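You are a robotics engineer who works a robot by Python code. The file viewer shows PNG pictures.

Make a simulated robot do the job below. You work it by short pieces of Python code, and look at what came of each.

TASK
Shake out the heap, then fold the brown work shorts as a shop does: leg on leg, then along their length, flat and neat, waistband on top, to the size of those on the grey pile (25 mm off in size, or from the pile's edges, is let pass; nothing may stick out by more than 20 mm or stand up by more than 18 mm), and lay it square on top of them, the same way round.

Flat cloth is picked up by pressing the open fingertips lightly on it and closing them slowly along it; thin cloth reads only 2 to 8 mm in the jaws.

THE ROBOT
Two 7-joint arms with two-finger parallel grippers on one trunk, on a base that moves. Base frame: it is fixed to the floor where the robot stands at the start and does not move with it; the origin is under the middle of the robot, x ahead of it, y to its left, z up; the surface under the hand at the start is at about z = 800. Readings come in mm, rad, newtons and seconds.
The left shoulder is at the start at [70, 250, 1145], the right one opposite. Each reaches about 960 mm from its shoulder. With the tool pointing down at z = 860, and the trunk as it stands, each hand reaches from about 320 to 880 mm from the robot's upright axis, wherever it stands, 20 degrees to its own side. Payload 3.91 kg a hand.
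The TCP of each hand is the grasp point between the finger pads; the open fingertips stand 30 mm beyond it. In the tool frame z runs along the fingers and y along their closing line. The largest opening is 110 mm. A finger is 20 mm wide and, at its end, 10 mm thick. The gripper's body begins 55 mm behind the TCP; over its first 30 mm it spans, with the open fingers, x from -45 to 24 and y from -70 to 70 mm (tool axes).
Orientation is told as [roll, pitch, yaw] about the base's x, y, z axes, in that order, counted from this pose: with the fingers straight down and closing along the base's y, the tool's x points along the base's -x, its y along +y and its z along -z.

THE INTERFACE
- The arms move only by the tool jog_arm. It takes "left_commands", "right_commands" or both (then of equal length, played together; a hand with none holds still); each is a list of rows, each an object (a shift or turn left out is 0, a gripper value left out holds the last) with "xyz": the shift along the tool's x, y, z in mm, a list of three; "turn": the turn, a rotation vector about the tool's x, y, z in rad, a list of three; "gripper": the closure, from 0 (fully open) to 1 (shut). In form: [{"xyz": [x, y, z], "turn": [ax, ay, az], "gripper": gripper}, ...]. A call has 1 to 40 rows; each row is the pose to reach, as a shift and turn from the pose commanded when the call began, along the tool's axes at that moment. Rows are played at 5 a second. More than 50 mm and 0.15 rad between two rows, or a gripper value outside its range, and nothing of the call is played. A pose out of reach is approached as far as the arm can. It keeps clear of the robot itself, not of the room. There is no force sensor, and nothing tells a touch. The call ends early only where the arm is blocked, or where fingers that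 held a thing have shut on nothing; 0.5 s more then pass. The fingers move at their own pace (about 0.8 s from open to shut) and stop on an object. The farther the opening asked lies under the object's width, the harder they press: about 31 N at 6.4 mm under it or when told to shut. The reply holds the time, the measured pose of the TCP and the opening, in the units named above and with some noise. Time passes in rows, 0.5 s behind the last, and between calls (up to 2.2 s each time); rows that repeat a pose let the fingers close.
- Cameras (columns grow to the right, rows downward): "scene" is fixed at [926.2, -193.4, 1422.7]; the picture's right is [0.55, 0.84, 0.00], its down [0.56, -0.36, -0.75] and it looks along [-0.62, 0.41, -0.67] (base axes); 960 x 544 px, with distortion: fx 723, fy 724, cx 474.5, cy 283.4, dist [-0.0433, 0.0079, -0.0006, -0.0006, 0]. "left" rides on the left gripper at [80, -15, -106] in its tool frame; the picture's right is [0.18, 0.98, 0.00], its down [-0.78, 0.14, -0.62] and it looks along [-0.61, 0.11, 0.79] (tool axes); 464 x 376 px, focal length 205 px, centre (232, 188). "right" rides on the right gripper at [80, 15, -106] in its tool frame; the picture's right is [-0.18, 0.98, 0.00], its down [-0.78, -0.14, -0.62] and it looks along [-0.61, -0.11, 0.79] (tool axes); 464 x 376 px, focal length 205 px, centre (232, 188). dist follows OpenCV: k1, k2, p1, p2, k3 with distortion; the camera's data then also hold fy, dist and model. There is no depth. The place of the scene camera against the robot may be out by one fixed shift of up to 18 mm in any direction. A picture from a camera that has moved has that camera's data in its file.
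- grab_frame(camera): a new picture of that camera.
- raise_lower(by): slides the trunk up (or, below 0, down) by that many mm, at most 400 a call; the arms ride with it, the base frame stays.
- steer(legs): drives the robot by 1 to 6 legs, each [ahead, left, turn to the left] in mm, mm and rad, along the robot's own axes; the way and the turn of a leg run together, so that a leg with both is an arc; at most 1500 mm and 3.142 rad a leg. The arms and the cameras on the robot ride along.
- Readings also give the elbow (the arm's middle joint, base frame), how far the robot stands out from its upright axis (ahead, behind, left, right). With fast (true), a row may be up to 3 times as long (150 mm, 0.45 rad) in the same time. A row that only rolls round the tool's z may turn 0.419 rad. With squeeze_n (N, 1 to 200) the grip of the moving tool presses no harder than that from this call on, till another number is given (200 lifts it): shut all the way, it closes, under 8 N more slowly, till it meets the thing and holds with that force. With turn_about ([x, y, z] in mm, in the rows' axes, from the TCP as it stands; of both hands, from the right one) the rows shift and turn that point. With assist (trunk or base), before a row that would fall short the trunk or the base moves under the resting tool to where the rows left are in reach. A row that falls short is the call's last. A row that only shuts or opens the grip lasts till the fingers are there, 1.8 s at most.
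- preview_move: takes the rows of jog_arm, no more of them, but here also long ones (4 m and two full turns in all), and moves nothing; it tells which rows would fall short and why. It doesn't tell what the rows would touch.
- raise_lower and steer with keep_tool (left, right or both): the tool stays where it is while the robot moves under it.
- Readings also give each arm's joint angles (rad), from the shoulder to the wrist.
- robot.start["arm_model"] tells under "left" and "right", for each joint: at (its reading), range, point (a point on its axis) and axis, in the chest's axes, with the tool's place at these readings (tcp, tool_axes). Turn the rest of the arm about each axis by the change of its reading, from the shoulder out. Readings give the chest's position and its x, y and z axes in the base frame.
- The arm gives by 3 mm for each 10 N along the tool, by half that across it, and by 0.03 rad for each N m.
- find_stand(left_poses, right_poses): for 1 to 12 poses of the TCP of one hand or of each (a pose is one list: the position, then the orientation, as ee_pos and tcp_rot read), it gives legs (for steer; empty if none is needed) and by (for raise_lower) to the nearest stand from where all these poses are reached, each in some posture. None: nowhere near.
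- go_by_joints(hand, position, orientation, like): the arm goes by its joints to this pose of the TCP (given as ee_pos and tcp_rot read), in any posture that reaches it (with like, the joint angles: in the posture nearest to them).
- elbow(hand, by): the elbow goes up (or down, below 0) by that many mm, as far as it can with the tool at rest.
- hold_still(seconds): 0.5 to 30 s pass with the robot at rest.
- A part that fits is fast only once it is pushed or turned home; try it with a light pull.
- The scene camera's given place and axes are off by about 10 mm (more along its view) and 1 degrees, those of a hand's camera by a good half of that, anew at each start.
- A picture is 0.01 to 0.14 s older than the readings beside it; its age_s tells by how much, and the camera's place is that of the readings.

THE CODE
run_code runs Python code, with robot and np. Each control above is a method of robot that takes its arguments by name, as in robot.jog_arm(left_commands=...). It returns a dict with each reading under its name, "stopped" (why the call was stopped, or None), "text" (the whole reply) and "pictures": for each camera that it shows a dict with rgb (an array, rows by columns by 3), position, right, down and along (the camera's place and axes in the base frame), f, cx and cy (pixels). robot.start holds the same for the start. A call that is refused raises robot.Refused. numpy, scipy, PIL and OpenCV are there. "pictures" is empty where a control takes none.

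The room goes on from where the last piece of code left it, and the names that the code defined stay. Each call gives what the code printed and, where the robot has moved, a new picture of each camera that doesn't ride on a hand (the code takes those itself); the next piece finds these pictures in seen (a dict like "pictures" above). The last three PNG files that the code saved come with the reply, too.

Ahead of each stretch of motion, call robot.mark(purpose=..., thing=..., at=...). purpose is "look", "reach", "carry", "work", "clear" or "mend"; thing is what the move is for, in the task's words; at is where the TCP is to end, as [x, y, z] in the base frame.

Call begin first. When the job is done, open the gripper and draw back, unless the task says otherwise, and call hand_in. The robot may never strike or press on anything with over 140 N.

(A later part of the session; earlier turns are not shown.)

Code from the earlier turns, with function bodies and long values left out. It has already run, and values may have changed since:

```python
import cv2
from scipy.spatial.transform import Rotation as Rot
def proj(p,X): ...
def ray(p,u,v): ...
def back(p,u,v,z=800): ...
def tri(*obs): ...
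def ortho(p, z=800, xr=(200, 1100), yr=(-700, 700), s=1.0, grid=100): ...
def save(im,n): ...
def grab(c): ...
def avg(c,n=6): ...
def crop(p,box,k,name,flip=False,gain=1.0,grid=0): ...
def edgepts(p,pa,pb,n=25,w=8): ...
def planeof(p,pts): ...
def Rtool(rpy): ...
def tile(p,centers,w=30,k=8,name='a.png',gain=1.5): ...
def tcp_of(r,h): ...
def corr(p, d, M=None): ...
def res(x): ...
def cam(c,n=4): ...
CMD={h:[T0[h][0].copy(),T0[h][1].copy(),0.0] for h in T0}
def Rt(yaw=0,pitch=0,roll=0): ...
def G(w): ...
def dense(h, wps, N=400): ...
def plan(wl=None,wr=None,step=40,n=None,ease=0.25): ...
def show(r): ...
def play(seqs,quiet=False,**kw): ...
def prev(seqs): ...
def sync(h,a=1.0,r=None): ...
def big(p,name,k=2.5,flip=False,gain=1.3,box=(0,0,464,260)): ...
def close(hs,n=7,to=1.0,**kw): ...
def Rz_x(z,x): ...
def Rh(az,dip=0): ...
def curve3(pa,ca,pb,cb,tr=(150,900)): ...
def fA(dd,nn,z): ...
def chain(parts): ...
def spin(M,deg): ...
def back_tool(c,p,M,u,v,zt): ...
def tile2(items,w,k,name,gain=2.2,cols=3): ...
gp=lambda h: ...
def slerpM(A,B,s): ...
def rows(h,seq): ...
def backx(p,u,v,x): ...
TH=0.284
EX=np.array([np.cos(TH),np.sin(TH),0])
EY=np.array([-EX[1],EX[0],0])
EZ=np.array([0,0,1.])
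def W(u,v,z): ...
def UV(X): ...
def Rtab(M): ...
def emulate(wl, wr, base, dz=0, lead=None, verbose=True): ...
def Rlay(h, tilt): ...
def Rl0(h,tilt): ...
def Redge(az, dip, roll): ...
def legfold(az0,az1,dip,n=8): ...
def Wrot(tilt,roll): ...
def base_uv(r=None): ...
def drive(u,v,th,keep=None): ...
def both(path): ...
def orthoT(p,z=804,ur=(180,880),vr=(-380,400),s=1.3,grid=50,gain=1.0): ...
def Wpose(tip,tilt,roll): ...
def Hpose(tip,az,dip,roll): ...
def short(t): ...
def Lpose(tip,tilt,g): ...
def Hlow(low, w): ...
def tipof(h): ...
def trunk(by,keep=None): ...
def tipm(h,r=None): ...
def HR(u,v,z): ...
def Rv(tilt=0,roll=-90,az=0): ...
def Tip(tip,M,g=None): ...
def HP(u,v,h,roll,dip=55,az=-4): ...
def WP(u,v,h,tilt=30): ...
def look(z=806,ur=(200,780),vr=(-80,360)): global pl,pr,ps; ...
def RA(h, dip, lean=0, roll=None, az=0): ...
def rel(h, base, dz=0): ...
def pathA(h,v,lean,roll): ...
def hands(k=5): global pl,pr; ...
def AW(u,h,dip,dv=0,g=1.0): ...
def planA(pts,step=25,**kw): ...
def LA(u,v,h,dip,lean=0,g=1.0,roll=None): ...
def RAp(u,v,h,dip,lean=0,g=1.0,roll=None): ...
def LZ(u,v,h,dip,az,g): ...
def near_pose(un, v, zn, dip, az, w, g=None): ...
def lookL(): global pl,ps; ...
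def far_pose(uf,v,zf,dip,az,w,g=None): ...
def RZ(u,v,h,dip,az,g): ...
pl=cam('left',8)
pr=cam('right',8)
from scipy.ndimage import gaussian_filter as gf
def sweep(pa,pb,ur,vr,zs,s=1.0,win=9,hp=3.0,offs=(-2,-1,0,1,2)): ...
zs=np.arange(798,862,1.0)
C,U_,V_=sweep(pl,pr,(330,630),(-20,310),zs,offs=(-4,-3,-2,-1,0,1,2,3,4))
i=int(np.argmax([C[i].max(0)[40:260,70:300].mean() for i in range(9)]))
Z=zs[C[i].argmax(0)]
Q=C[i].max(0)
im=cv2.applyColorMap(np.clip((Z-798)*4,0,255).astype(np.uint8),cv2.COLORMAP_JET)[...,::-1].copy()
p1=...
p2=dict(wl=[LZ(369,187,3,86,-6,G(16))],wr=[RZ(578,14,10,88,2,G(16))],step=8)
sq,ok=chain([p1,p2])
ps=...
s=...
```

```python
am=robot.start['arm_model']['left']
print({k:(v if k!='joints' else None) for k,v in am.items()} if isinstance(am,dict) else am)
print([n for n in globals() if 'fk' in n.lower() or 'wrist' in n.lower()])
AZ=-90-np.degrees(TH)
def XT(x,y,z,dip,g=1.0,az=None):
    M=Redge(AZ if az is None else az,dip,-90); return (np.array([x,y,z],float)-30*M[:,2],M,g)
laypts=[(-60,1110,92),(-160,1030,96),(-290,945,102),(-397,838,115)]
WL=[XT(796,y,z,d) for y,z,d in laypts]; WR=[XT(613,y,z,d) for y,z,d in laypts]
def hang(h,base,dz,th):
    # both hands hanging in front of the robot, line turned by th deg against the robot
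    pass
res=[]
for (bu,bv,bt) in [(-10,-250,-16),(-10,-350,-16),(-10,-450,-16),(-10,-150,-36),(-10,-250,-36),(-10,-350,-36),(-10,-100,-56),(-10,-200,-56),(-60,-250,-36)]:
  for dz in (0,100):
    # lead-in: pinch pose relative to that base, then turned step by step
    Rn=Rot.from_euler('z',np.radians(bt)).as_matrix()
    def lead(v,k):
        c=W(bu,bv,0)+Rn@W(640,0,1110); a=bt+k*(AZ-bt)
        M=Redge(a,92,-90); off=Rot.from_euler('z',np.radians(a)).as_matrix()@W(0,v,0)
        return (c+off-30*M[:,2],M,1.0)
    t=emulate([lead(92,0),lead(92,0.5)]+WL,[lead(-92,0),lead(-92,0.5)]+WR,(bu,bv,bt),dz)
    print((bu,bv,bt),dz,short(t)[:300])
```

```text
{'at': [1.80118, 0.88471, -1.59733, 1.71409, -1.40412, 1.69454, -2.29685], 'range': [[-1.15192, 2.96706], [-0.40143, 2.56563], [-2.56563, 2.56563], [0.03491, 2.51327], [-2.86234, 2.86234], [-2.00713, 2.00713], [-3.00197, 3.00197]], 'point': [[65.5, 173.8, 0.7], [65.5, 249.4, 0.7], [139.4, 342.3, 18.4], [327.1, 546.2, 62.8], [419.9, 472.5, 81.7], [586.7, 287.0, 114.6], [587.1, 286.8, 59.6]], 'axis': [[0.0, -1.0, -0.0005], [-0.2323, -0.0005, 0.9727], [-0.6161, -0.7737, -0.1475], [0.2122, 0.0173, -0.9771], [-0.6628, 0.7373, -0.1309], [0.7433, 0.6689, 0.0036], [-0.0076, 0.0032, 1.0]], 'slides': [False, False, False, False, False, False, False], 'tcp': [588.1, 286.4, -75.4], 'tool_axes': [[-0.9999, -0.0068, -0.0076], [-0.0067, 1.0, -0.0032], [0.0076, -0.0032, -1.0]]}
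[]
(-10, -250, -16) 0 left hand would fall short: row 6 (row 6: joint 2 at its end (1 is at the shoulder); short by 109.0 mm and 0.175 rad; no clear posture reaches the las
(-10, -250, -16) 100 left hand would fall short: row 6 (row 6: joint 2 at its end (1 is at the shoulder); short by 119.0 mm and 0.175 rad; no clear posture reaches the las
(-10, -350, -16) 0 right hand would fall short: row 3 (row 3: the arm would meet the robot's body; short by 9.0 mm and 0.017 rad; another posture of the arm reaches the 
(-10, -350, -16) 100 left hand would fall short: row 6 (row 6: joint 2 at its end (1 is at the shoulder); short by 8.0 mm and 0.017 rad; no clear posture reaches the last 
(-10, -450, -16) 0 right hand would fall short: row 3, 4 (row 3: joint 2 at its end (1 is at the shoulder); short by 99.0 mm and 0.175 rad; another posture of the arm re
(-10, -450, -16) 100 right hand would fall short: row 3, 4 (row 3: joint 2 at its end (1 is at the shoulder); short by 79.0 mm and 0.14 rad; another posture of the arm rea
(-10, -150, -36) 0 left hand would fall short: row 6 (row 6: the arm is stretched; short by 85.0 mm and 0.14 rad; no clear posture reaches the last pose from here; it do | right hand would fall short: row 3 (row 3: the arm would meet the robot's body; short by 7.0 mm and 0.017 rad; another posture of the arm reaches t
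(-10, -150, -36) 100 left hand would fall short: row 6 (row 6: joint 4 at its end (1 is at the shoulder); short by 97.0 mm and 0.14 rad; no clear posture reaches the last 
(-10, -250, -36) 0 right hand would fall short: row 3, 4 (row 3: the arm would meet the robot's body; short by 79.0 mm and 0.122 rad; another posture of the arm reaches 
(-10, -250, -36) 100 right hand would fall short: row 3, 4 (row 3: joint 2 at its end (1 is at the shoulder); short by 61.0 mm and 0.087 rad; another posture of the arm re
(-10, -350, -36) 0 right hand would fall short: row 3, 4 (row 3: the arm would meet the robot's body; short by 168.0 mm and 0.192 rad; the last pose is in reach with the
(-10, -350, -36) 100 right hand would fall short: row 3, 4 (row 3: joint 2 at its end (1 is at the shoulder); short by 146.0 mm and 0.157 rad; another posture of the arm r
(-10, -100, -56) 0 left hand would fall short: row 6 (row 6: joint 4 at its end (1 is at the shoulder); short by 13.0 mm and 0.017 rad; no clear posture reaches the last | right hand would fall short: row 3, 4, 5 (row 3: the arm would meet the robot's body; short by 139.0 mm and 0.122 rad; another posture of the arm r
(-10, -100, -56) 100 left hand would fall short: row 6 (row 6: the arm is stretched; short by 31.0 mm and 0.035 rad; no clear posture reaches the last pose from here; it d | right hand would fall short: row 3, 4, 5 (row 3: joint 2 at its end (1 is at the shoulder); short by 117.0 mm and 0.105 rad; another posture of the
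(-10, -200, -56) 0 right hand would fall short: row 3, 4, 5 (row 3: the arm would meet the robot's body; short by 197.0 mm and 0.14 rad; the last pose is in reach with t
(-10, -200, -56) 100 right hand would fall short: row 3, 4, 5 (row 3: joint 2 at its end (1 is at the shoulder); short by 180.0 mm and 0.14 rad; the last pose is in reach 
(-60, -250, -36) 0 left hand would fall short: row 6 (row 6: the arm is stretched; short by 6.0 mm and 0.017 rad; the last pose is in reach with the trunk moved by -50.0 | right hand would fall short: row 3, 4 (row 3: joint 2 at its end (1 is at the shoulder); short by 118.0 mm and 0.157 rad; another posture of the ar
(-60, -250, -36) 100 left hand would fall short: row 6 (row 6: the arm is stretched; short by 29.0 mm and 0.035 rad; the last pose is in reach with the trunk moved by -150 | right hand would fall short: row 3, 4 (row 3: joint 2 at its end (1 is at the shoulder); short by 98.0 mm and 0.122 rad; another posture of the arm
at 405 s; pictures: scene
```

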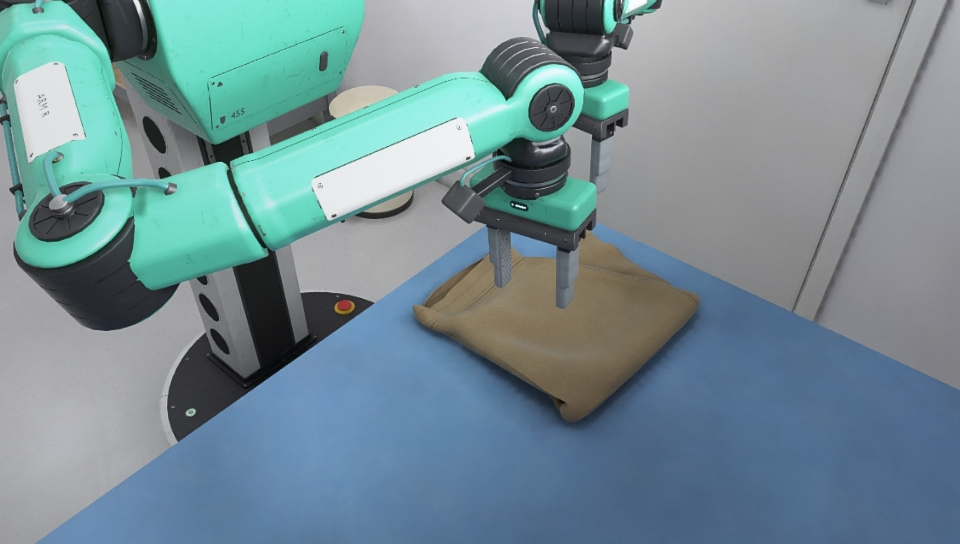

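```python
for dips in ((108,108,108,108),(112,112,110,104)):
  laypts=[(-65,1105,dips[0]),(-160,1030,dips[1]),(-290,945,dips[2]),(-397,838,dips[3])]
  WL=[XT(796,y,z,d) for y,z,d in laypts]; WR=[XT(613,y,z,d) for y,z,d in laypts]
  for (bu,bv,bt) in [(-10,-370,-16),(-10,-400,-16),(-10,-430,-8),(-10,-470,0),(-40,-370,-16)]:
    for dz in (0,60):
      Rn=Rot.from_euler('z',np.radians(bt)).as_matrix()
      def lead(v,k):
        c=W(bu,bv,0)+Rn@W(640,0,1110); a=bt+k*(AZ-bt)
        M=Redge(a,92,-90); off=Rot.from_euler('z',np.radians(a)).as_matrix()@W(0,v,0)
        return (c+off-30*M[:,2],M,1.0)
      mid=(W(-129+640,110-92,1110)-W(-129,110,0))
      pre=(W(bu,bv,0)+Rn@(mid)+[0,0,0],Rn@Redge(0,90,0),1.0)
      t=emulate([lead(92,0),lead(92,0),lead(92,0.5)]+WL,[pre,lead(-92,0),lead(-92,0.5)]+WR,(bu,bv,bt),dz)
      print(dips,(bu,bv,bt),dz,short(t)[:260])
```

```text
(108, 108, 108, 108) (-10, -370, -16) 0 OK
(108, 108, 108, 108) (-10, -370, -16) 60 OK
(108, 108, 108, 108) (-10, -400, -16) 0 OK
(108, 108, 108, 108) (-10, -400, -16) 60 OK
(108, 108, 108, 108) (-10, -430, -8) 0 right hand would fall short: row 4 (row 4: the arm would meet the other arm; short by 6.0 mm and 0.017 rad; another posture of the arm reaches the las
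(108, 108, 108, 108) (-10, -430, -8) 60 OK
(108, 108, 108, 108) (-10, -470, 0) 0 left hand would fall short: row 5 (row 5: the arm would meet the other arm; short by 106.0 mm and 0.0 rad; no clear posture reaches the last pose from | right hand would fall short: row 4, 5 (row 4: the arm would meet the other arm; short by 54.0 mm and 0.192 
(108, 108, 108, 108) (-10, -470, 0) 60 left hand would fall short: row 5 (row 5: the arm would meet the other arm; short by 92.0 mm and 0.0 rad; no clear posture reaches the last pose from  | right hand would fall short: row 4 (row 4: the arm would meet the other arm; short by 37.0 mm and 0.122 rad
(108, 108, 108, 108) (-40, -370, -16) 0 OK
(108, 108, 108, 108) (-40, -370, -16) 60 OK
(112, 112, 110, 104) (-10, -370, -16) 0 OK
(112, 112, 110, 104) (-10, -370, -16) 60 OK
(112, 112, 110, 104) (-10, -400, -16) 0 OK
(112, 112, 110, 104) (-10, -400, -16) 60 OK
(112, 112, 110, 104) (-10, -430, -8) 0 OK
(112, 112, 110, 104) (-10, -430, -8) 60 OK
(112, 112, 110, 104) (-10, -470, 0) 0 left hand would fall short: row 5 (row 5: the arm would meet the other arm; short by 101.0 mm and 0.0 rad; no clear posture reaches the last pose from | right hand would fall short: row 4, 5 (row 4: the arm would meet the other arm; short by 57.0 mm and 0.192 
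(112, 112, 110, 104) (-10, -470, 0) 60 right hand would fall short: row 4 (row 4: the arm would meet the other arm; short by 26.0 mm and 0.087 rad; another posture of the arm reaches the la
(112, 112, 110, 104) (-40, -370, -16) 0 OK
(112, 112, 110, 104) (-40, -370, -16) 60 OK
at 405 s; pictures: scene
```

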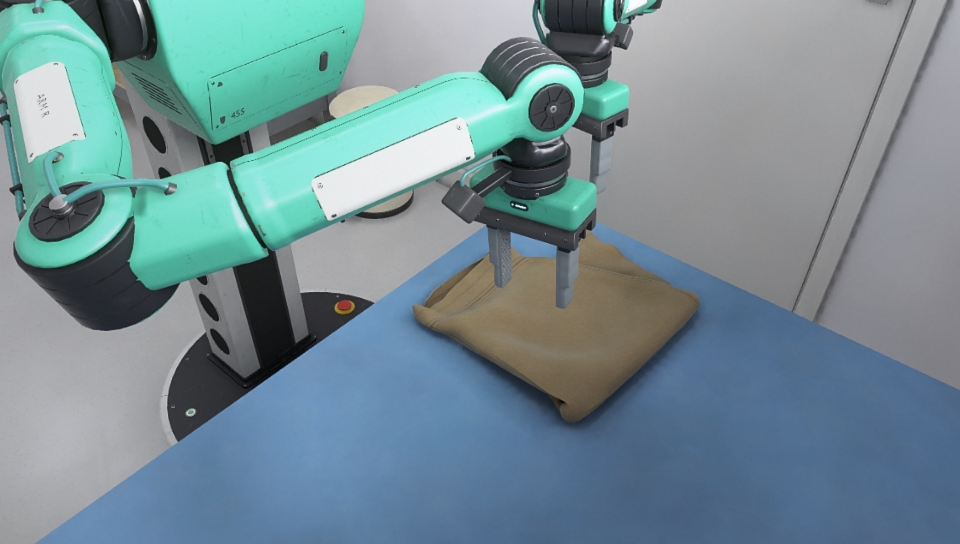

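```python
def TZ(u,v,h,dip,az,g): return Tip((u,v,800+h),Redge(az,dip,-90),g)
robot.mark(purpose="reach",thing="length fold of the brown work shorts",at=[float(x) for x in TZ(591,235,6,100,2,0)[0]])
wl=[TZ(520,245,135,90,-4,G(60)),TZ(575,245,110,96,0,G(60)),TZ(592,236,58,100,2,G(60))]
wr=[Tip((555,10,935),Redge(4,90,10),G(60)),Tip((580,30,910),Redge(2,95,-70),G(60)),TZ(586,52,58,100,2,G(60))]
s=plan(wl=wl,wr=wr,step=30); rp=prev(s); print(len(s['left']))
if 'every row' in rp['text']:
    r=play(s); look(815,(420,700))
```

```text
every row is in reach
45
left [505.6 392.4 887.9] [-10.5   0.2 -72. ] w 60.3 err [-1.5 -1.7  0.4] [ 0.     0.009 -0.005] q [ 1.41  0.3  -1.37  1.02 -1.67  1.76  2.31]
right [552.6 216.4 887.5] [ -9.5  -0.1 -71.7] w 60.0 err [-0.3  0.7 -0. ] [ 0.002 -0.008 -0.   ] q [ 1.44  0.16 -1.43  0.95 -1.63  1.71 -0.82]
t 415.3 stopped None chest [-145.6, 69.2, 1121.9]
at 415 s; pictures: scene, h.png, o3.png
```

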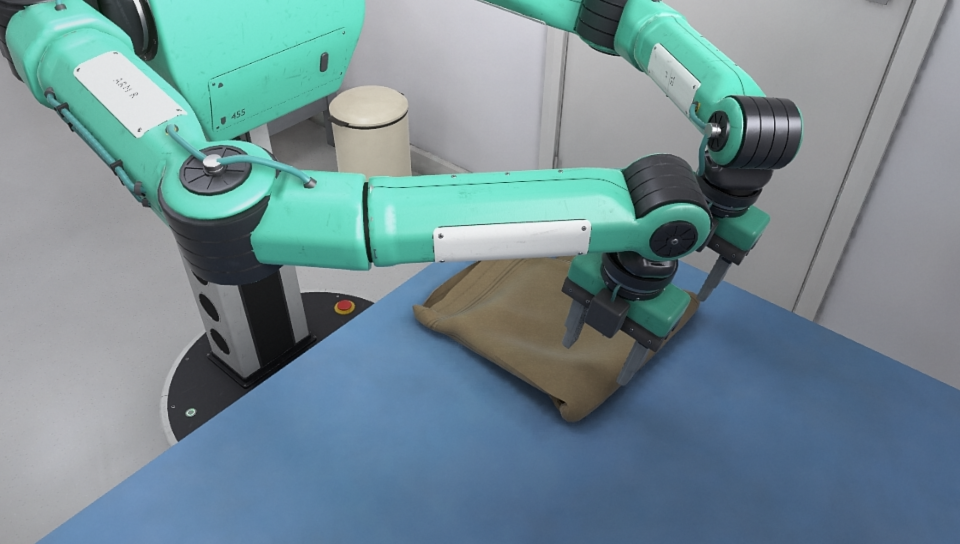

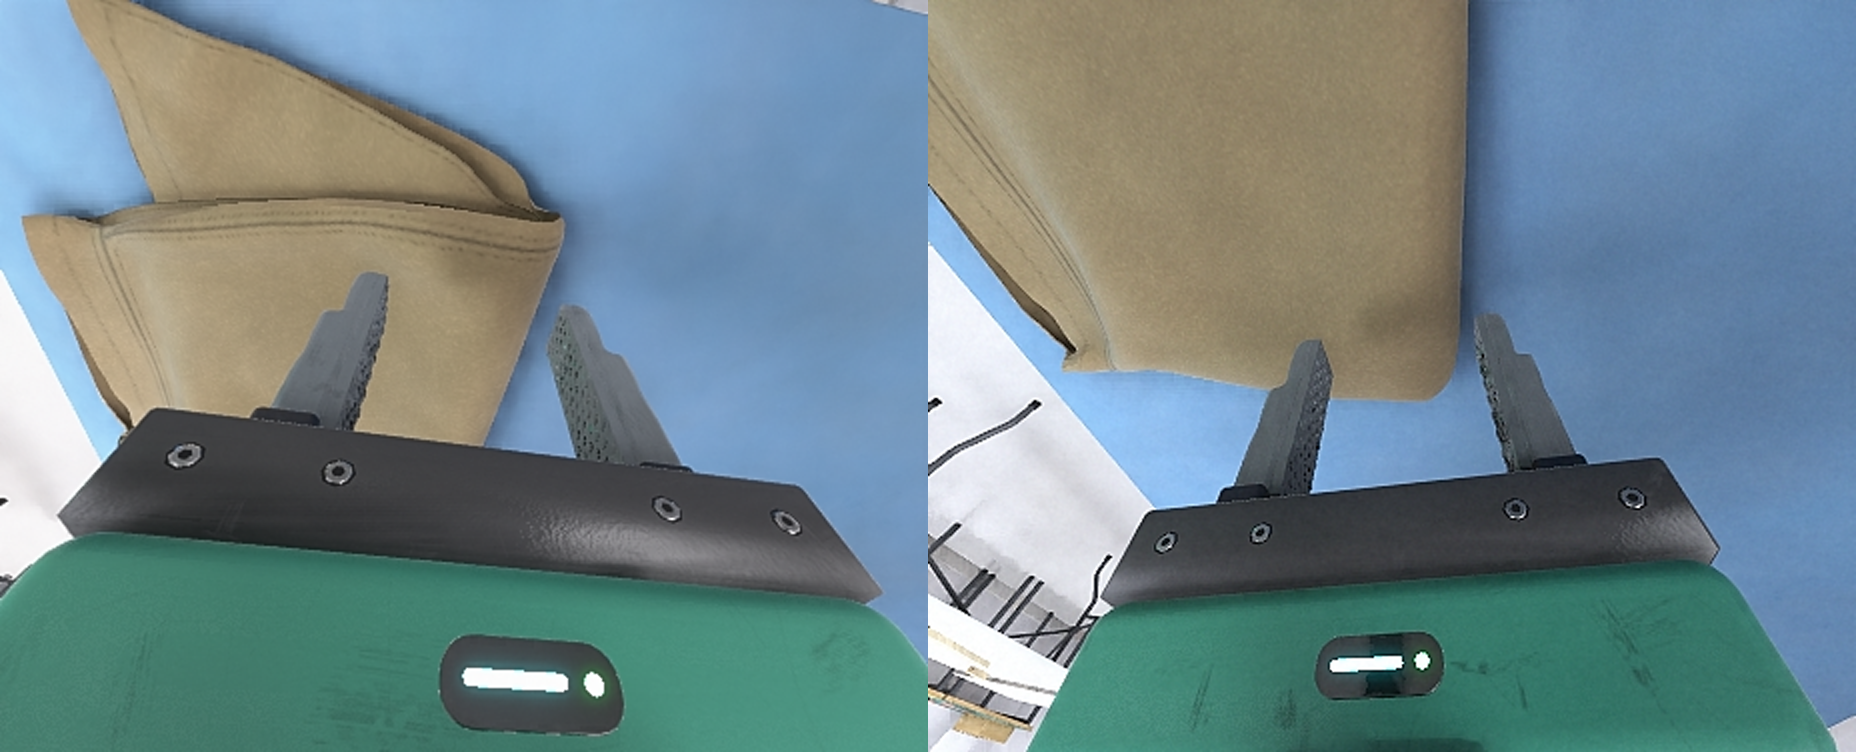

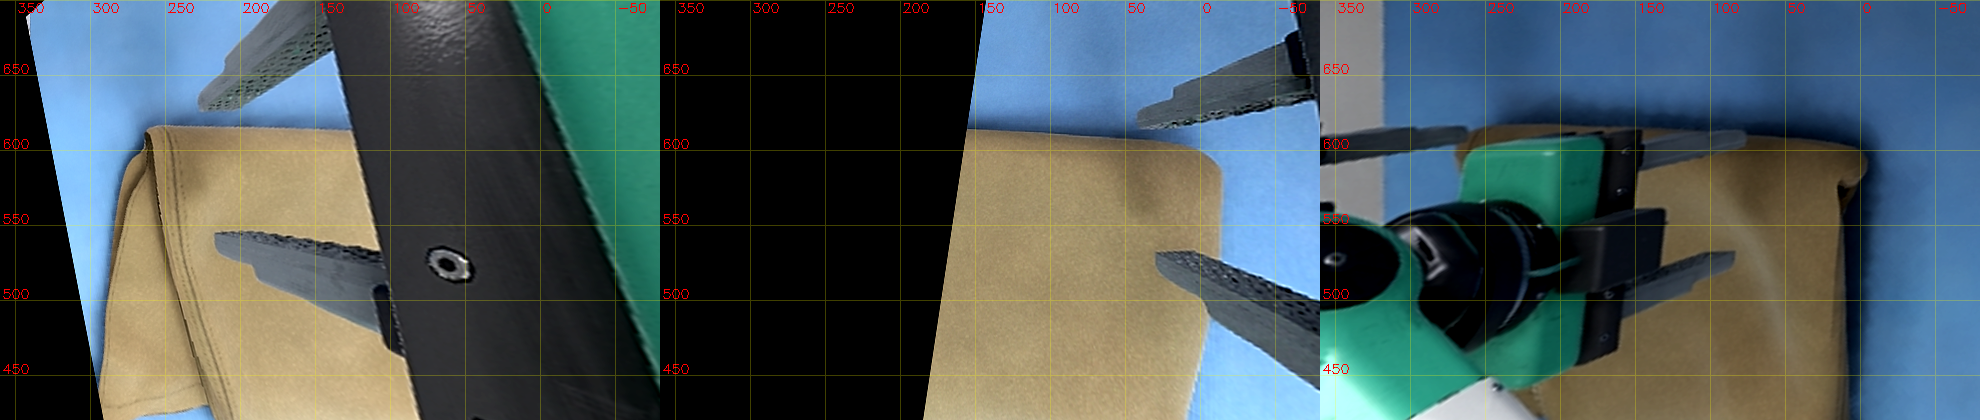

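```python
s=plan(wl=[TZ(597,236,32,100,2,G(57)),TZ(598,236,4.5,100,2,G(57))],wr=[TZ(589,52,34,100,2,G(57)),TZ(590,52,7,100,2,G(57))],step=12)
r=play(s); print(tipm('left'),tipm('right')); hands(); ps=cam('scene',4); crop(ps,(520,250,760,440),5,'c.png',gain=1.5)
```

```text
left [511.  394.3 835.6] [-10.3   0.4 -72. ] w 57.2 err [-1.9 -1.4  1.6] [ 0.005  0.007 -0.005] q [ 1.35  0.28 -1.4   0.95 -1.7   1.68  2.26]
right [557.1 217.9 838.1] [ -9.5  -0.1 -71.8] w 57.1 err [0.4 1.  1.6] [ 0.002 -0.008 -0.001] q [ 1.39  0.14 -1.46  0.88 -1.66  1.64 -0.87]
t 416.9 stopped None chest [-146.2, 68.9, 1122.1]
[595.638 235.371 806.085] [590.886  52.876 808.512]
at 417 s; pictures: scene, h.png, c.png
```

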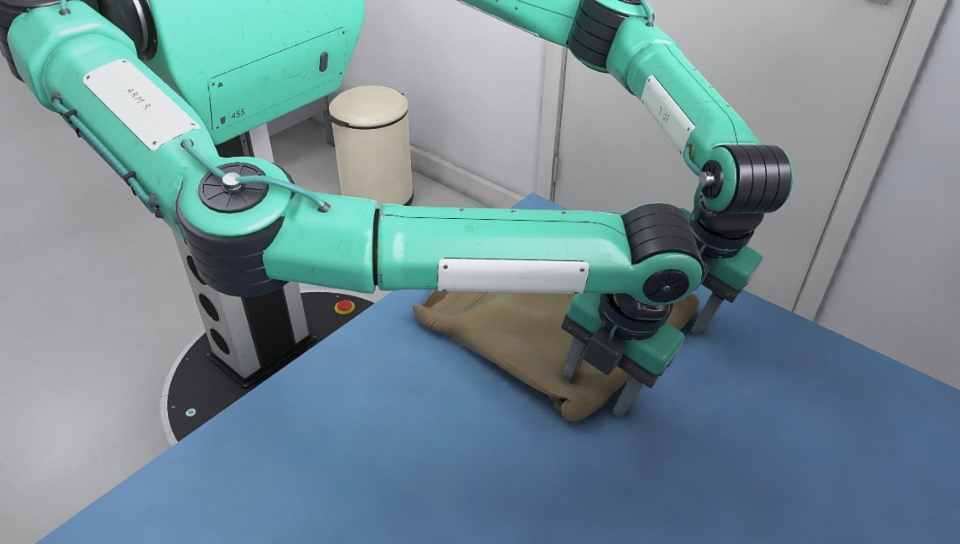

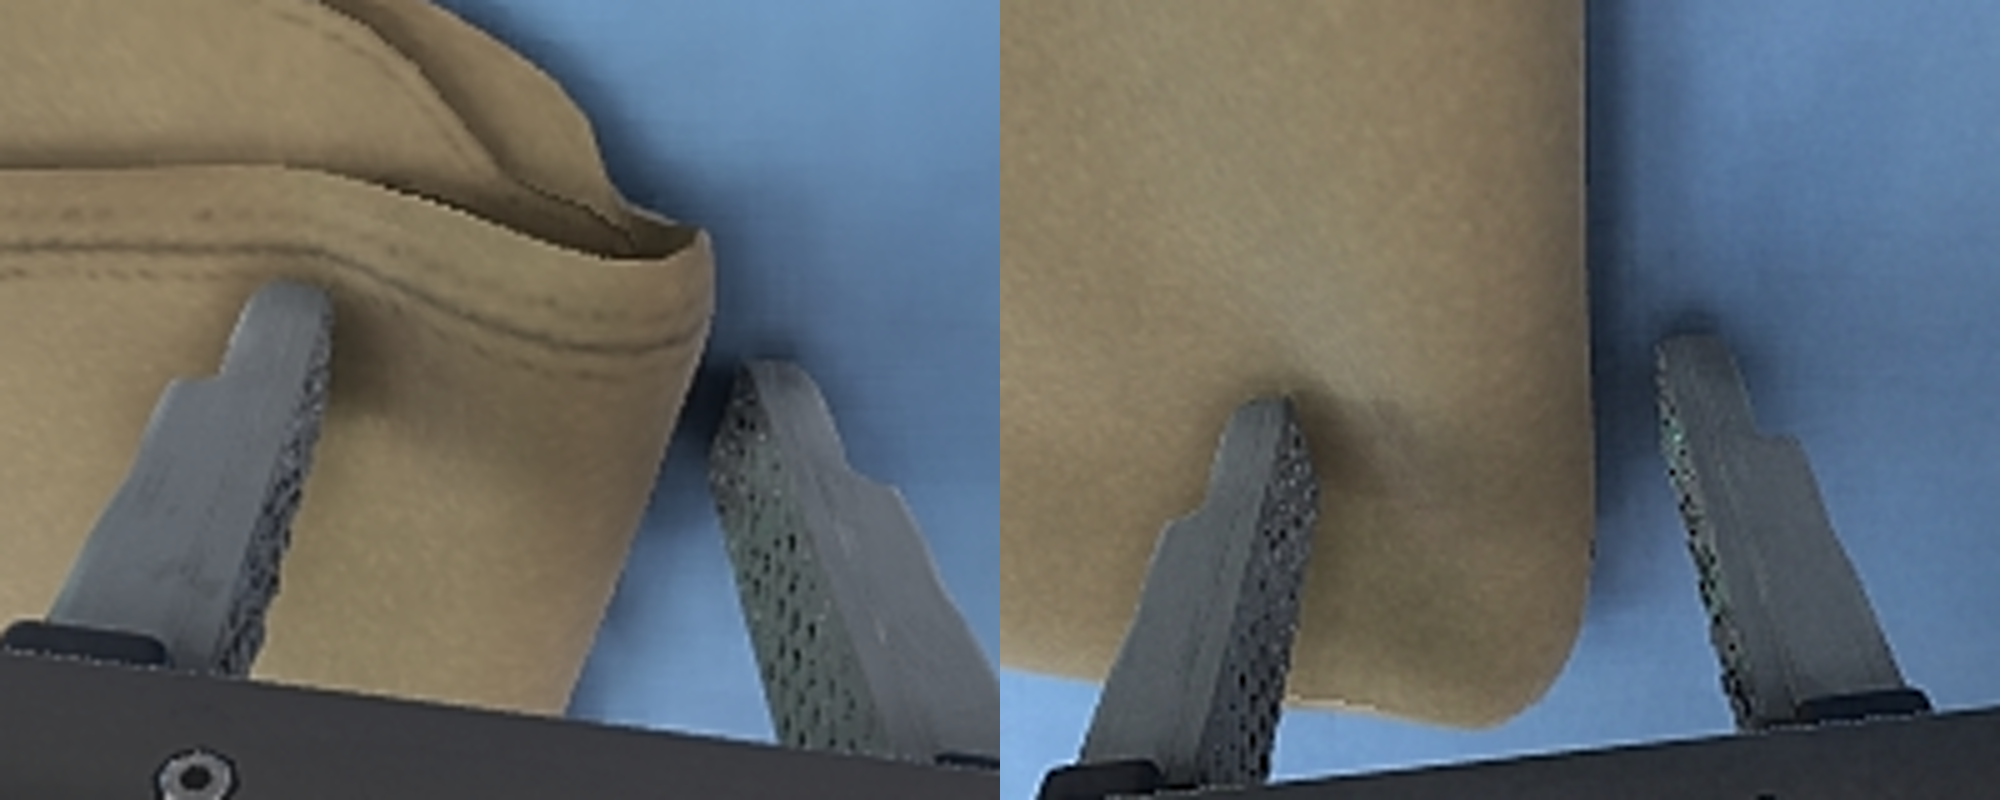

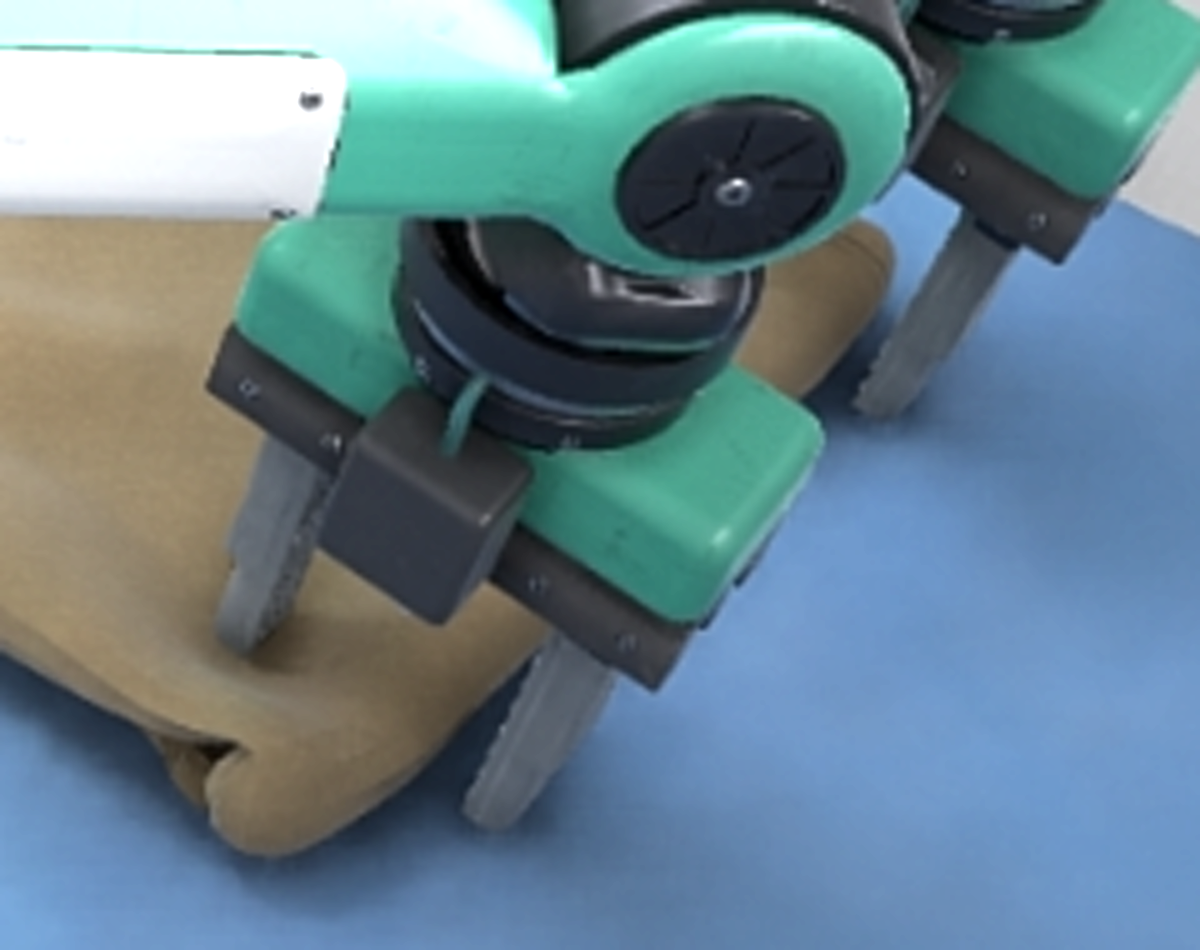

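```python
def nearfix(h,dz,w,g=None):
    p,M,_=BASEP[h]; y=M[:,1]*np.sign(M[:,1]@EX)
    return (p-y*(57-w)/2+[0,0,dz],M,G(w) if g is None else g)
BASEP={h:(CMD[h][0].copy(),CMD[h][1].copy(),0) for h in CMD}
prof=[(52,-0.9),(47,-1.8),(42,-2.6),(37,-2.6),(32,-2.4),(27,-2),(22,-1.5),(17,-1)]
seq={h:[nearfix(h,dz,w) for w,dz in prof]+[nearfix(h,0,14,G(8)),nearfix(h,0,13,1.0),nearfix(h,0,13,1.0)] for h in CMD}
r=play(seq,squeeze_n=20); print(tipm('left'),tipm('right')); hands(); ps=cam('scene',4); crop(ps,(500,250,740,440),5,'c.png',gain=1.5)
```

```text
left [491.2 387.5 840.4] [-10.4   0.2 -71.8] w 11.6 err [-1.1 -1.4  2.5] [ 0.001  0.008 -0.001] q [ 1.34  0.33 -1.39  1.07 -1.69  1.69  2.34]
right [536.5 211.1 842.5] [ -9.5   0.1 -72. ] w 9.5 err [0.3 1.  2.1] [ 0.005 -0.007 -0.005] q [ 1.38  0.19 -1.46  1.02 -1.66  1.65 -0.79]
t 419.7 stopped None chest [-146.5, 68.4, 1122.0]
[574.669 234.279 810.896] [569.202  52.229 812.912]
at 420 s; pictures: scene, h.png, c.png
```

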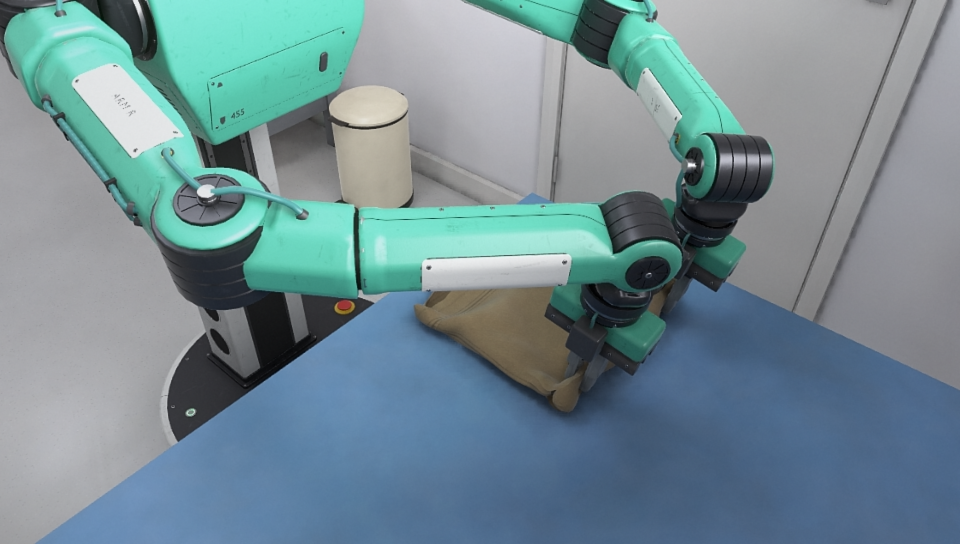

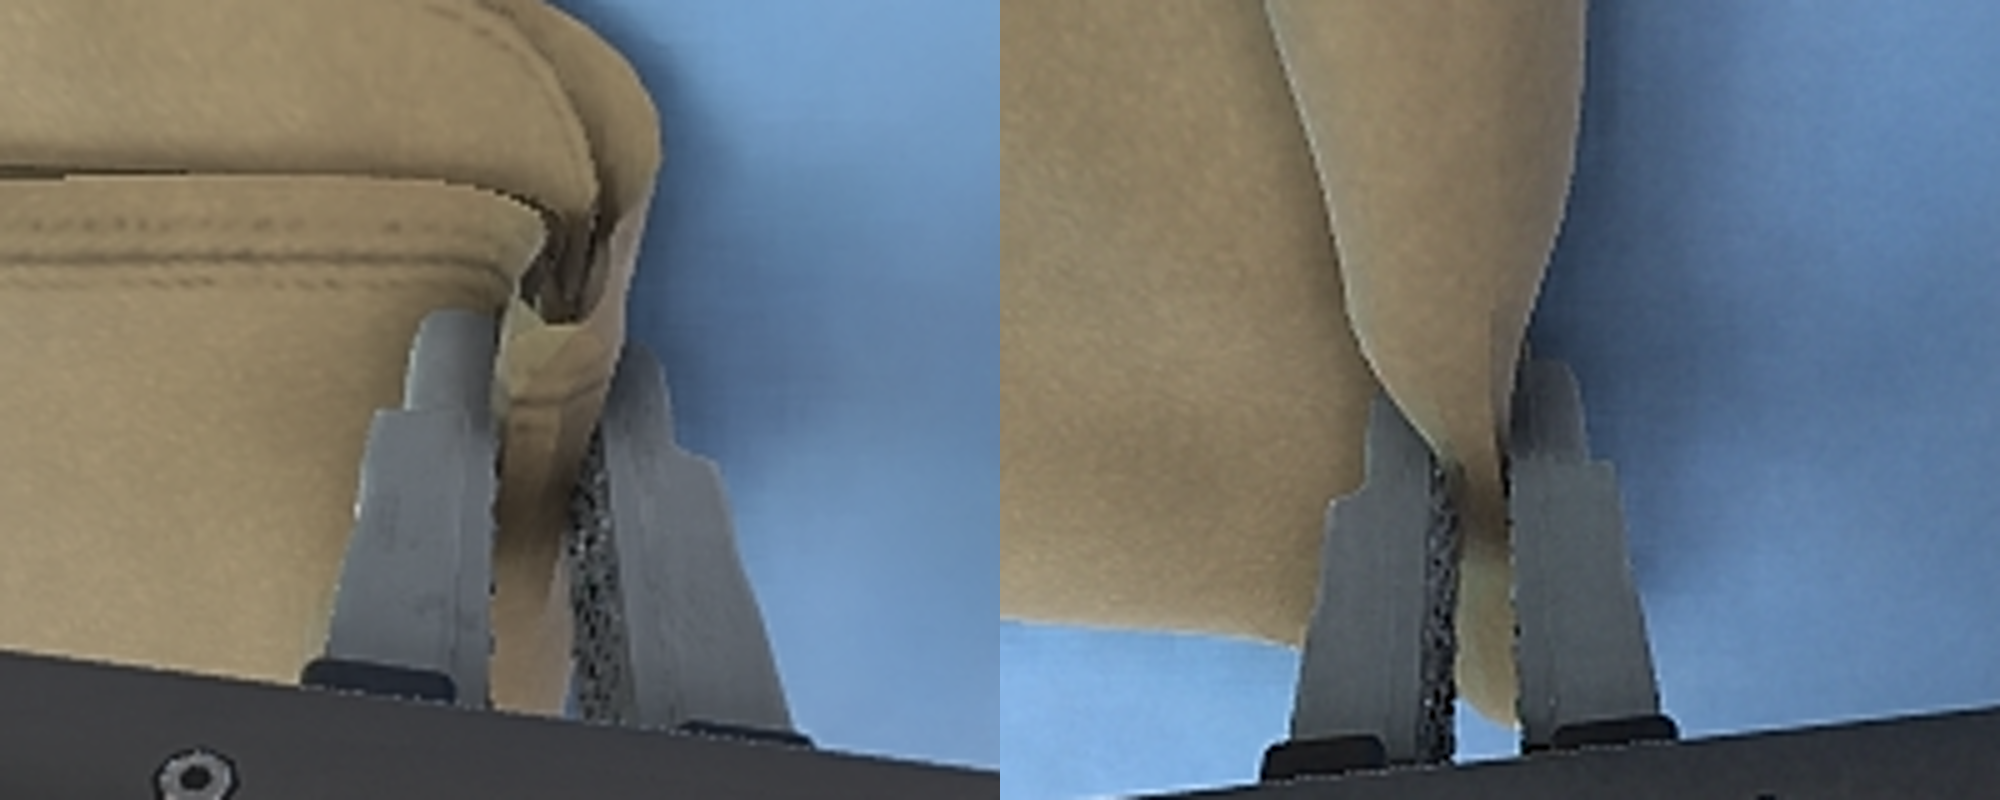

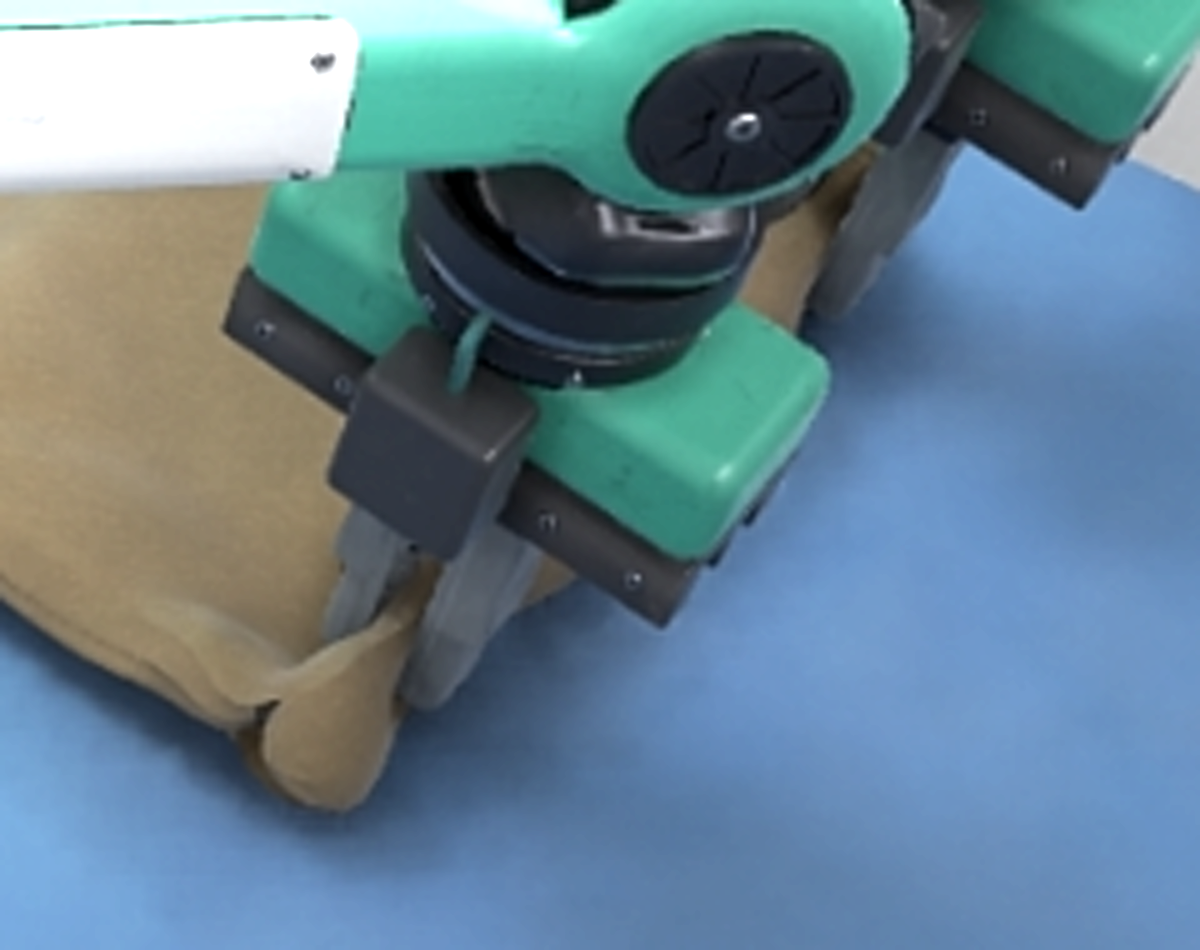

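```python
robot.mark(purpose="carry",thing="folded brown work shorts onto the grey pile",at=[float(x) for x in XT(796,-397,838,110)[0]])
def both(c,az,h,dip,half=91.9):
    # c: centre between the two fingertip pairs (u,v); az: direction the fold faces
    a=np.radians(az); t=np.array([-np.sin(a),np.cos(a)])
    return TZ(*(np.array(c)+half*t),h-1,dip,az,1.0),TZ(*(np.array(c)-half*t),h+1,dip,az,1.0)
def planB(pts,**kw):
    w=[both(*p) for p in pts]; return dict(wl=[x[0] for x in w],wr=[x[1] for x in w],**kw)
print(tipof('left'),tipof('right'))
s=plan(**planB([((566,143.5),2,50,102),((535,142),2,125,105)],step=18)); prev(s)
r=play(s); look(815,(280,700)); crop(ps,(380,170,740,440),4,'c.png',gain=1.5)
```

```text
[576.347 235.244 808.32 ] [568.347  51.244 810.82 ]
every row is in reach
left [451.5 374.1 953.5] [-15.5   0.2 -72. ] w 10.6 err [-0.8 -1.8  0.5] [ 0.001  0.01  -0.004] q [ 1.57  0.4  -1.52  1.24 -1.39  1.79  2.46]
right [509.3 202.  954.1] [-14.3   0.2 -71.7] w 8.5 err [-0.7  0.6 -0.9] [ 0.008 -0.01   0.001] q [ 1.53  0.24 -1.44  1.13 -1.47  1.82 -0.7 ]
t 422.2 stopped None chest [-145.8, 69.1, 1123.2]
at 422 s; pictures: scene, h.png, o3.png, c.png
```

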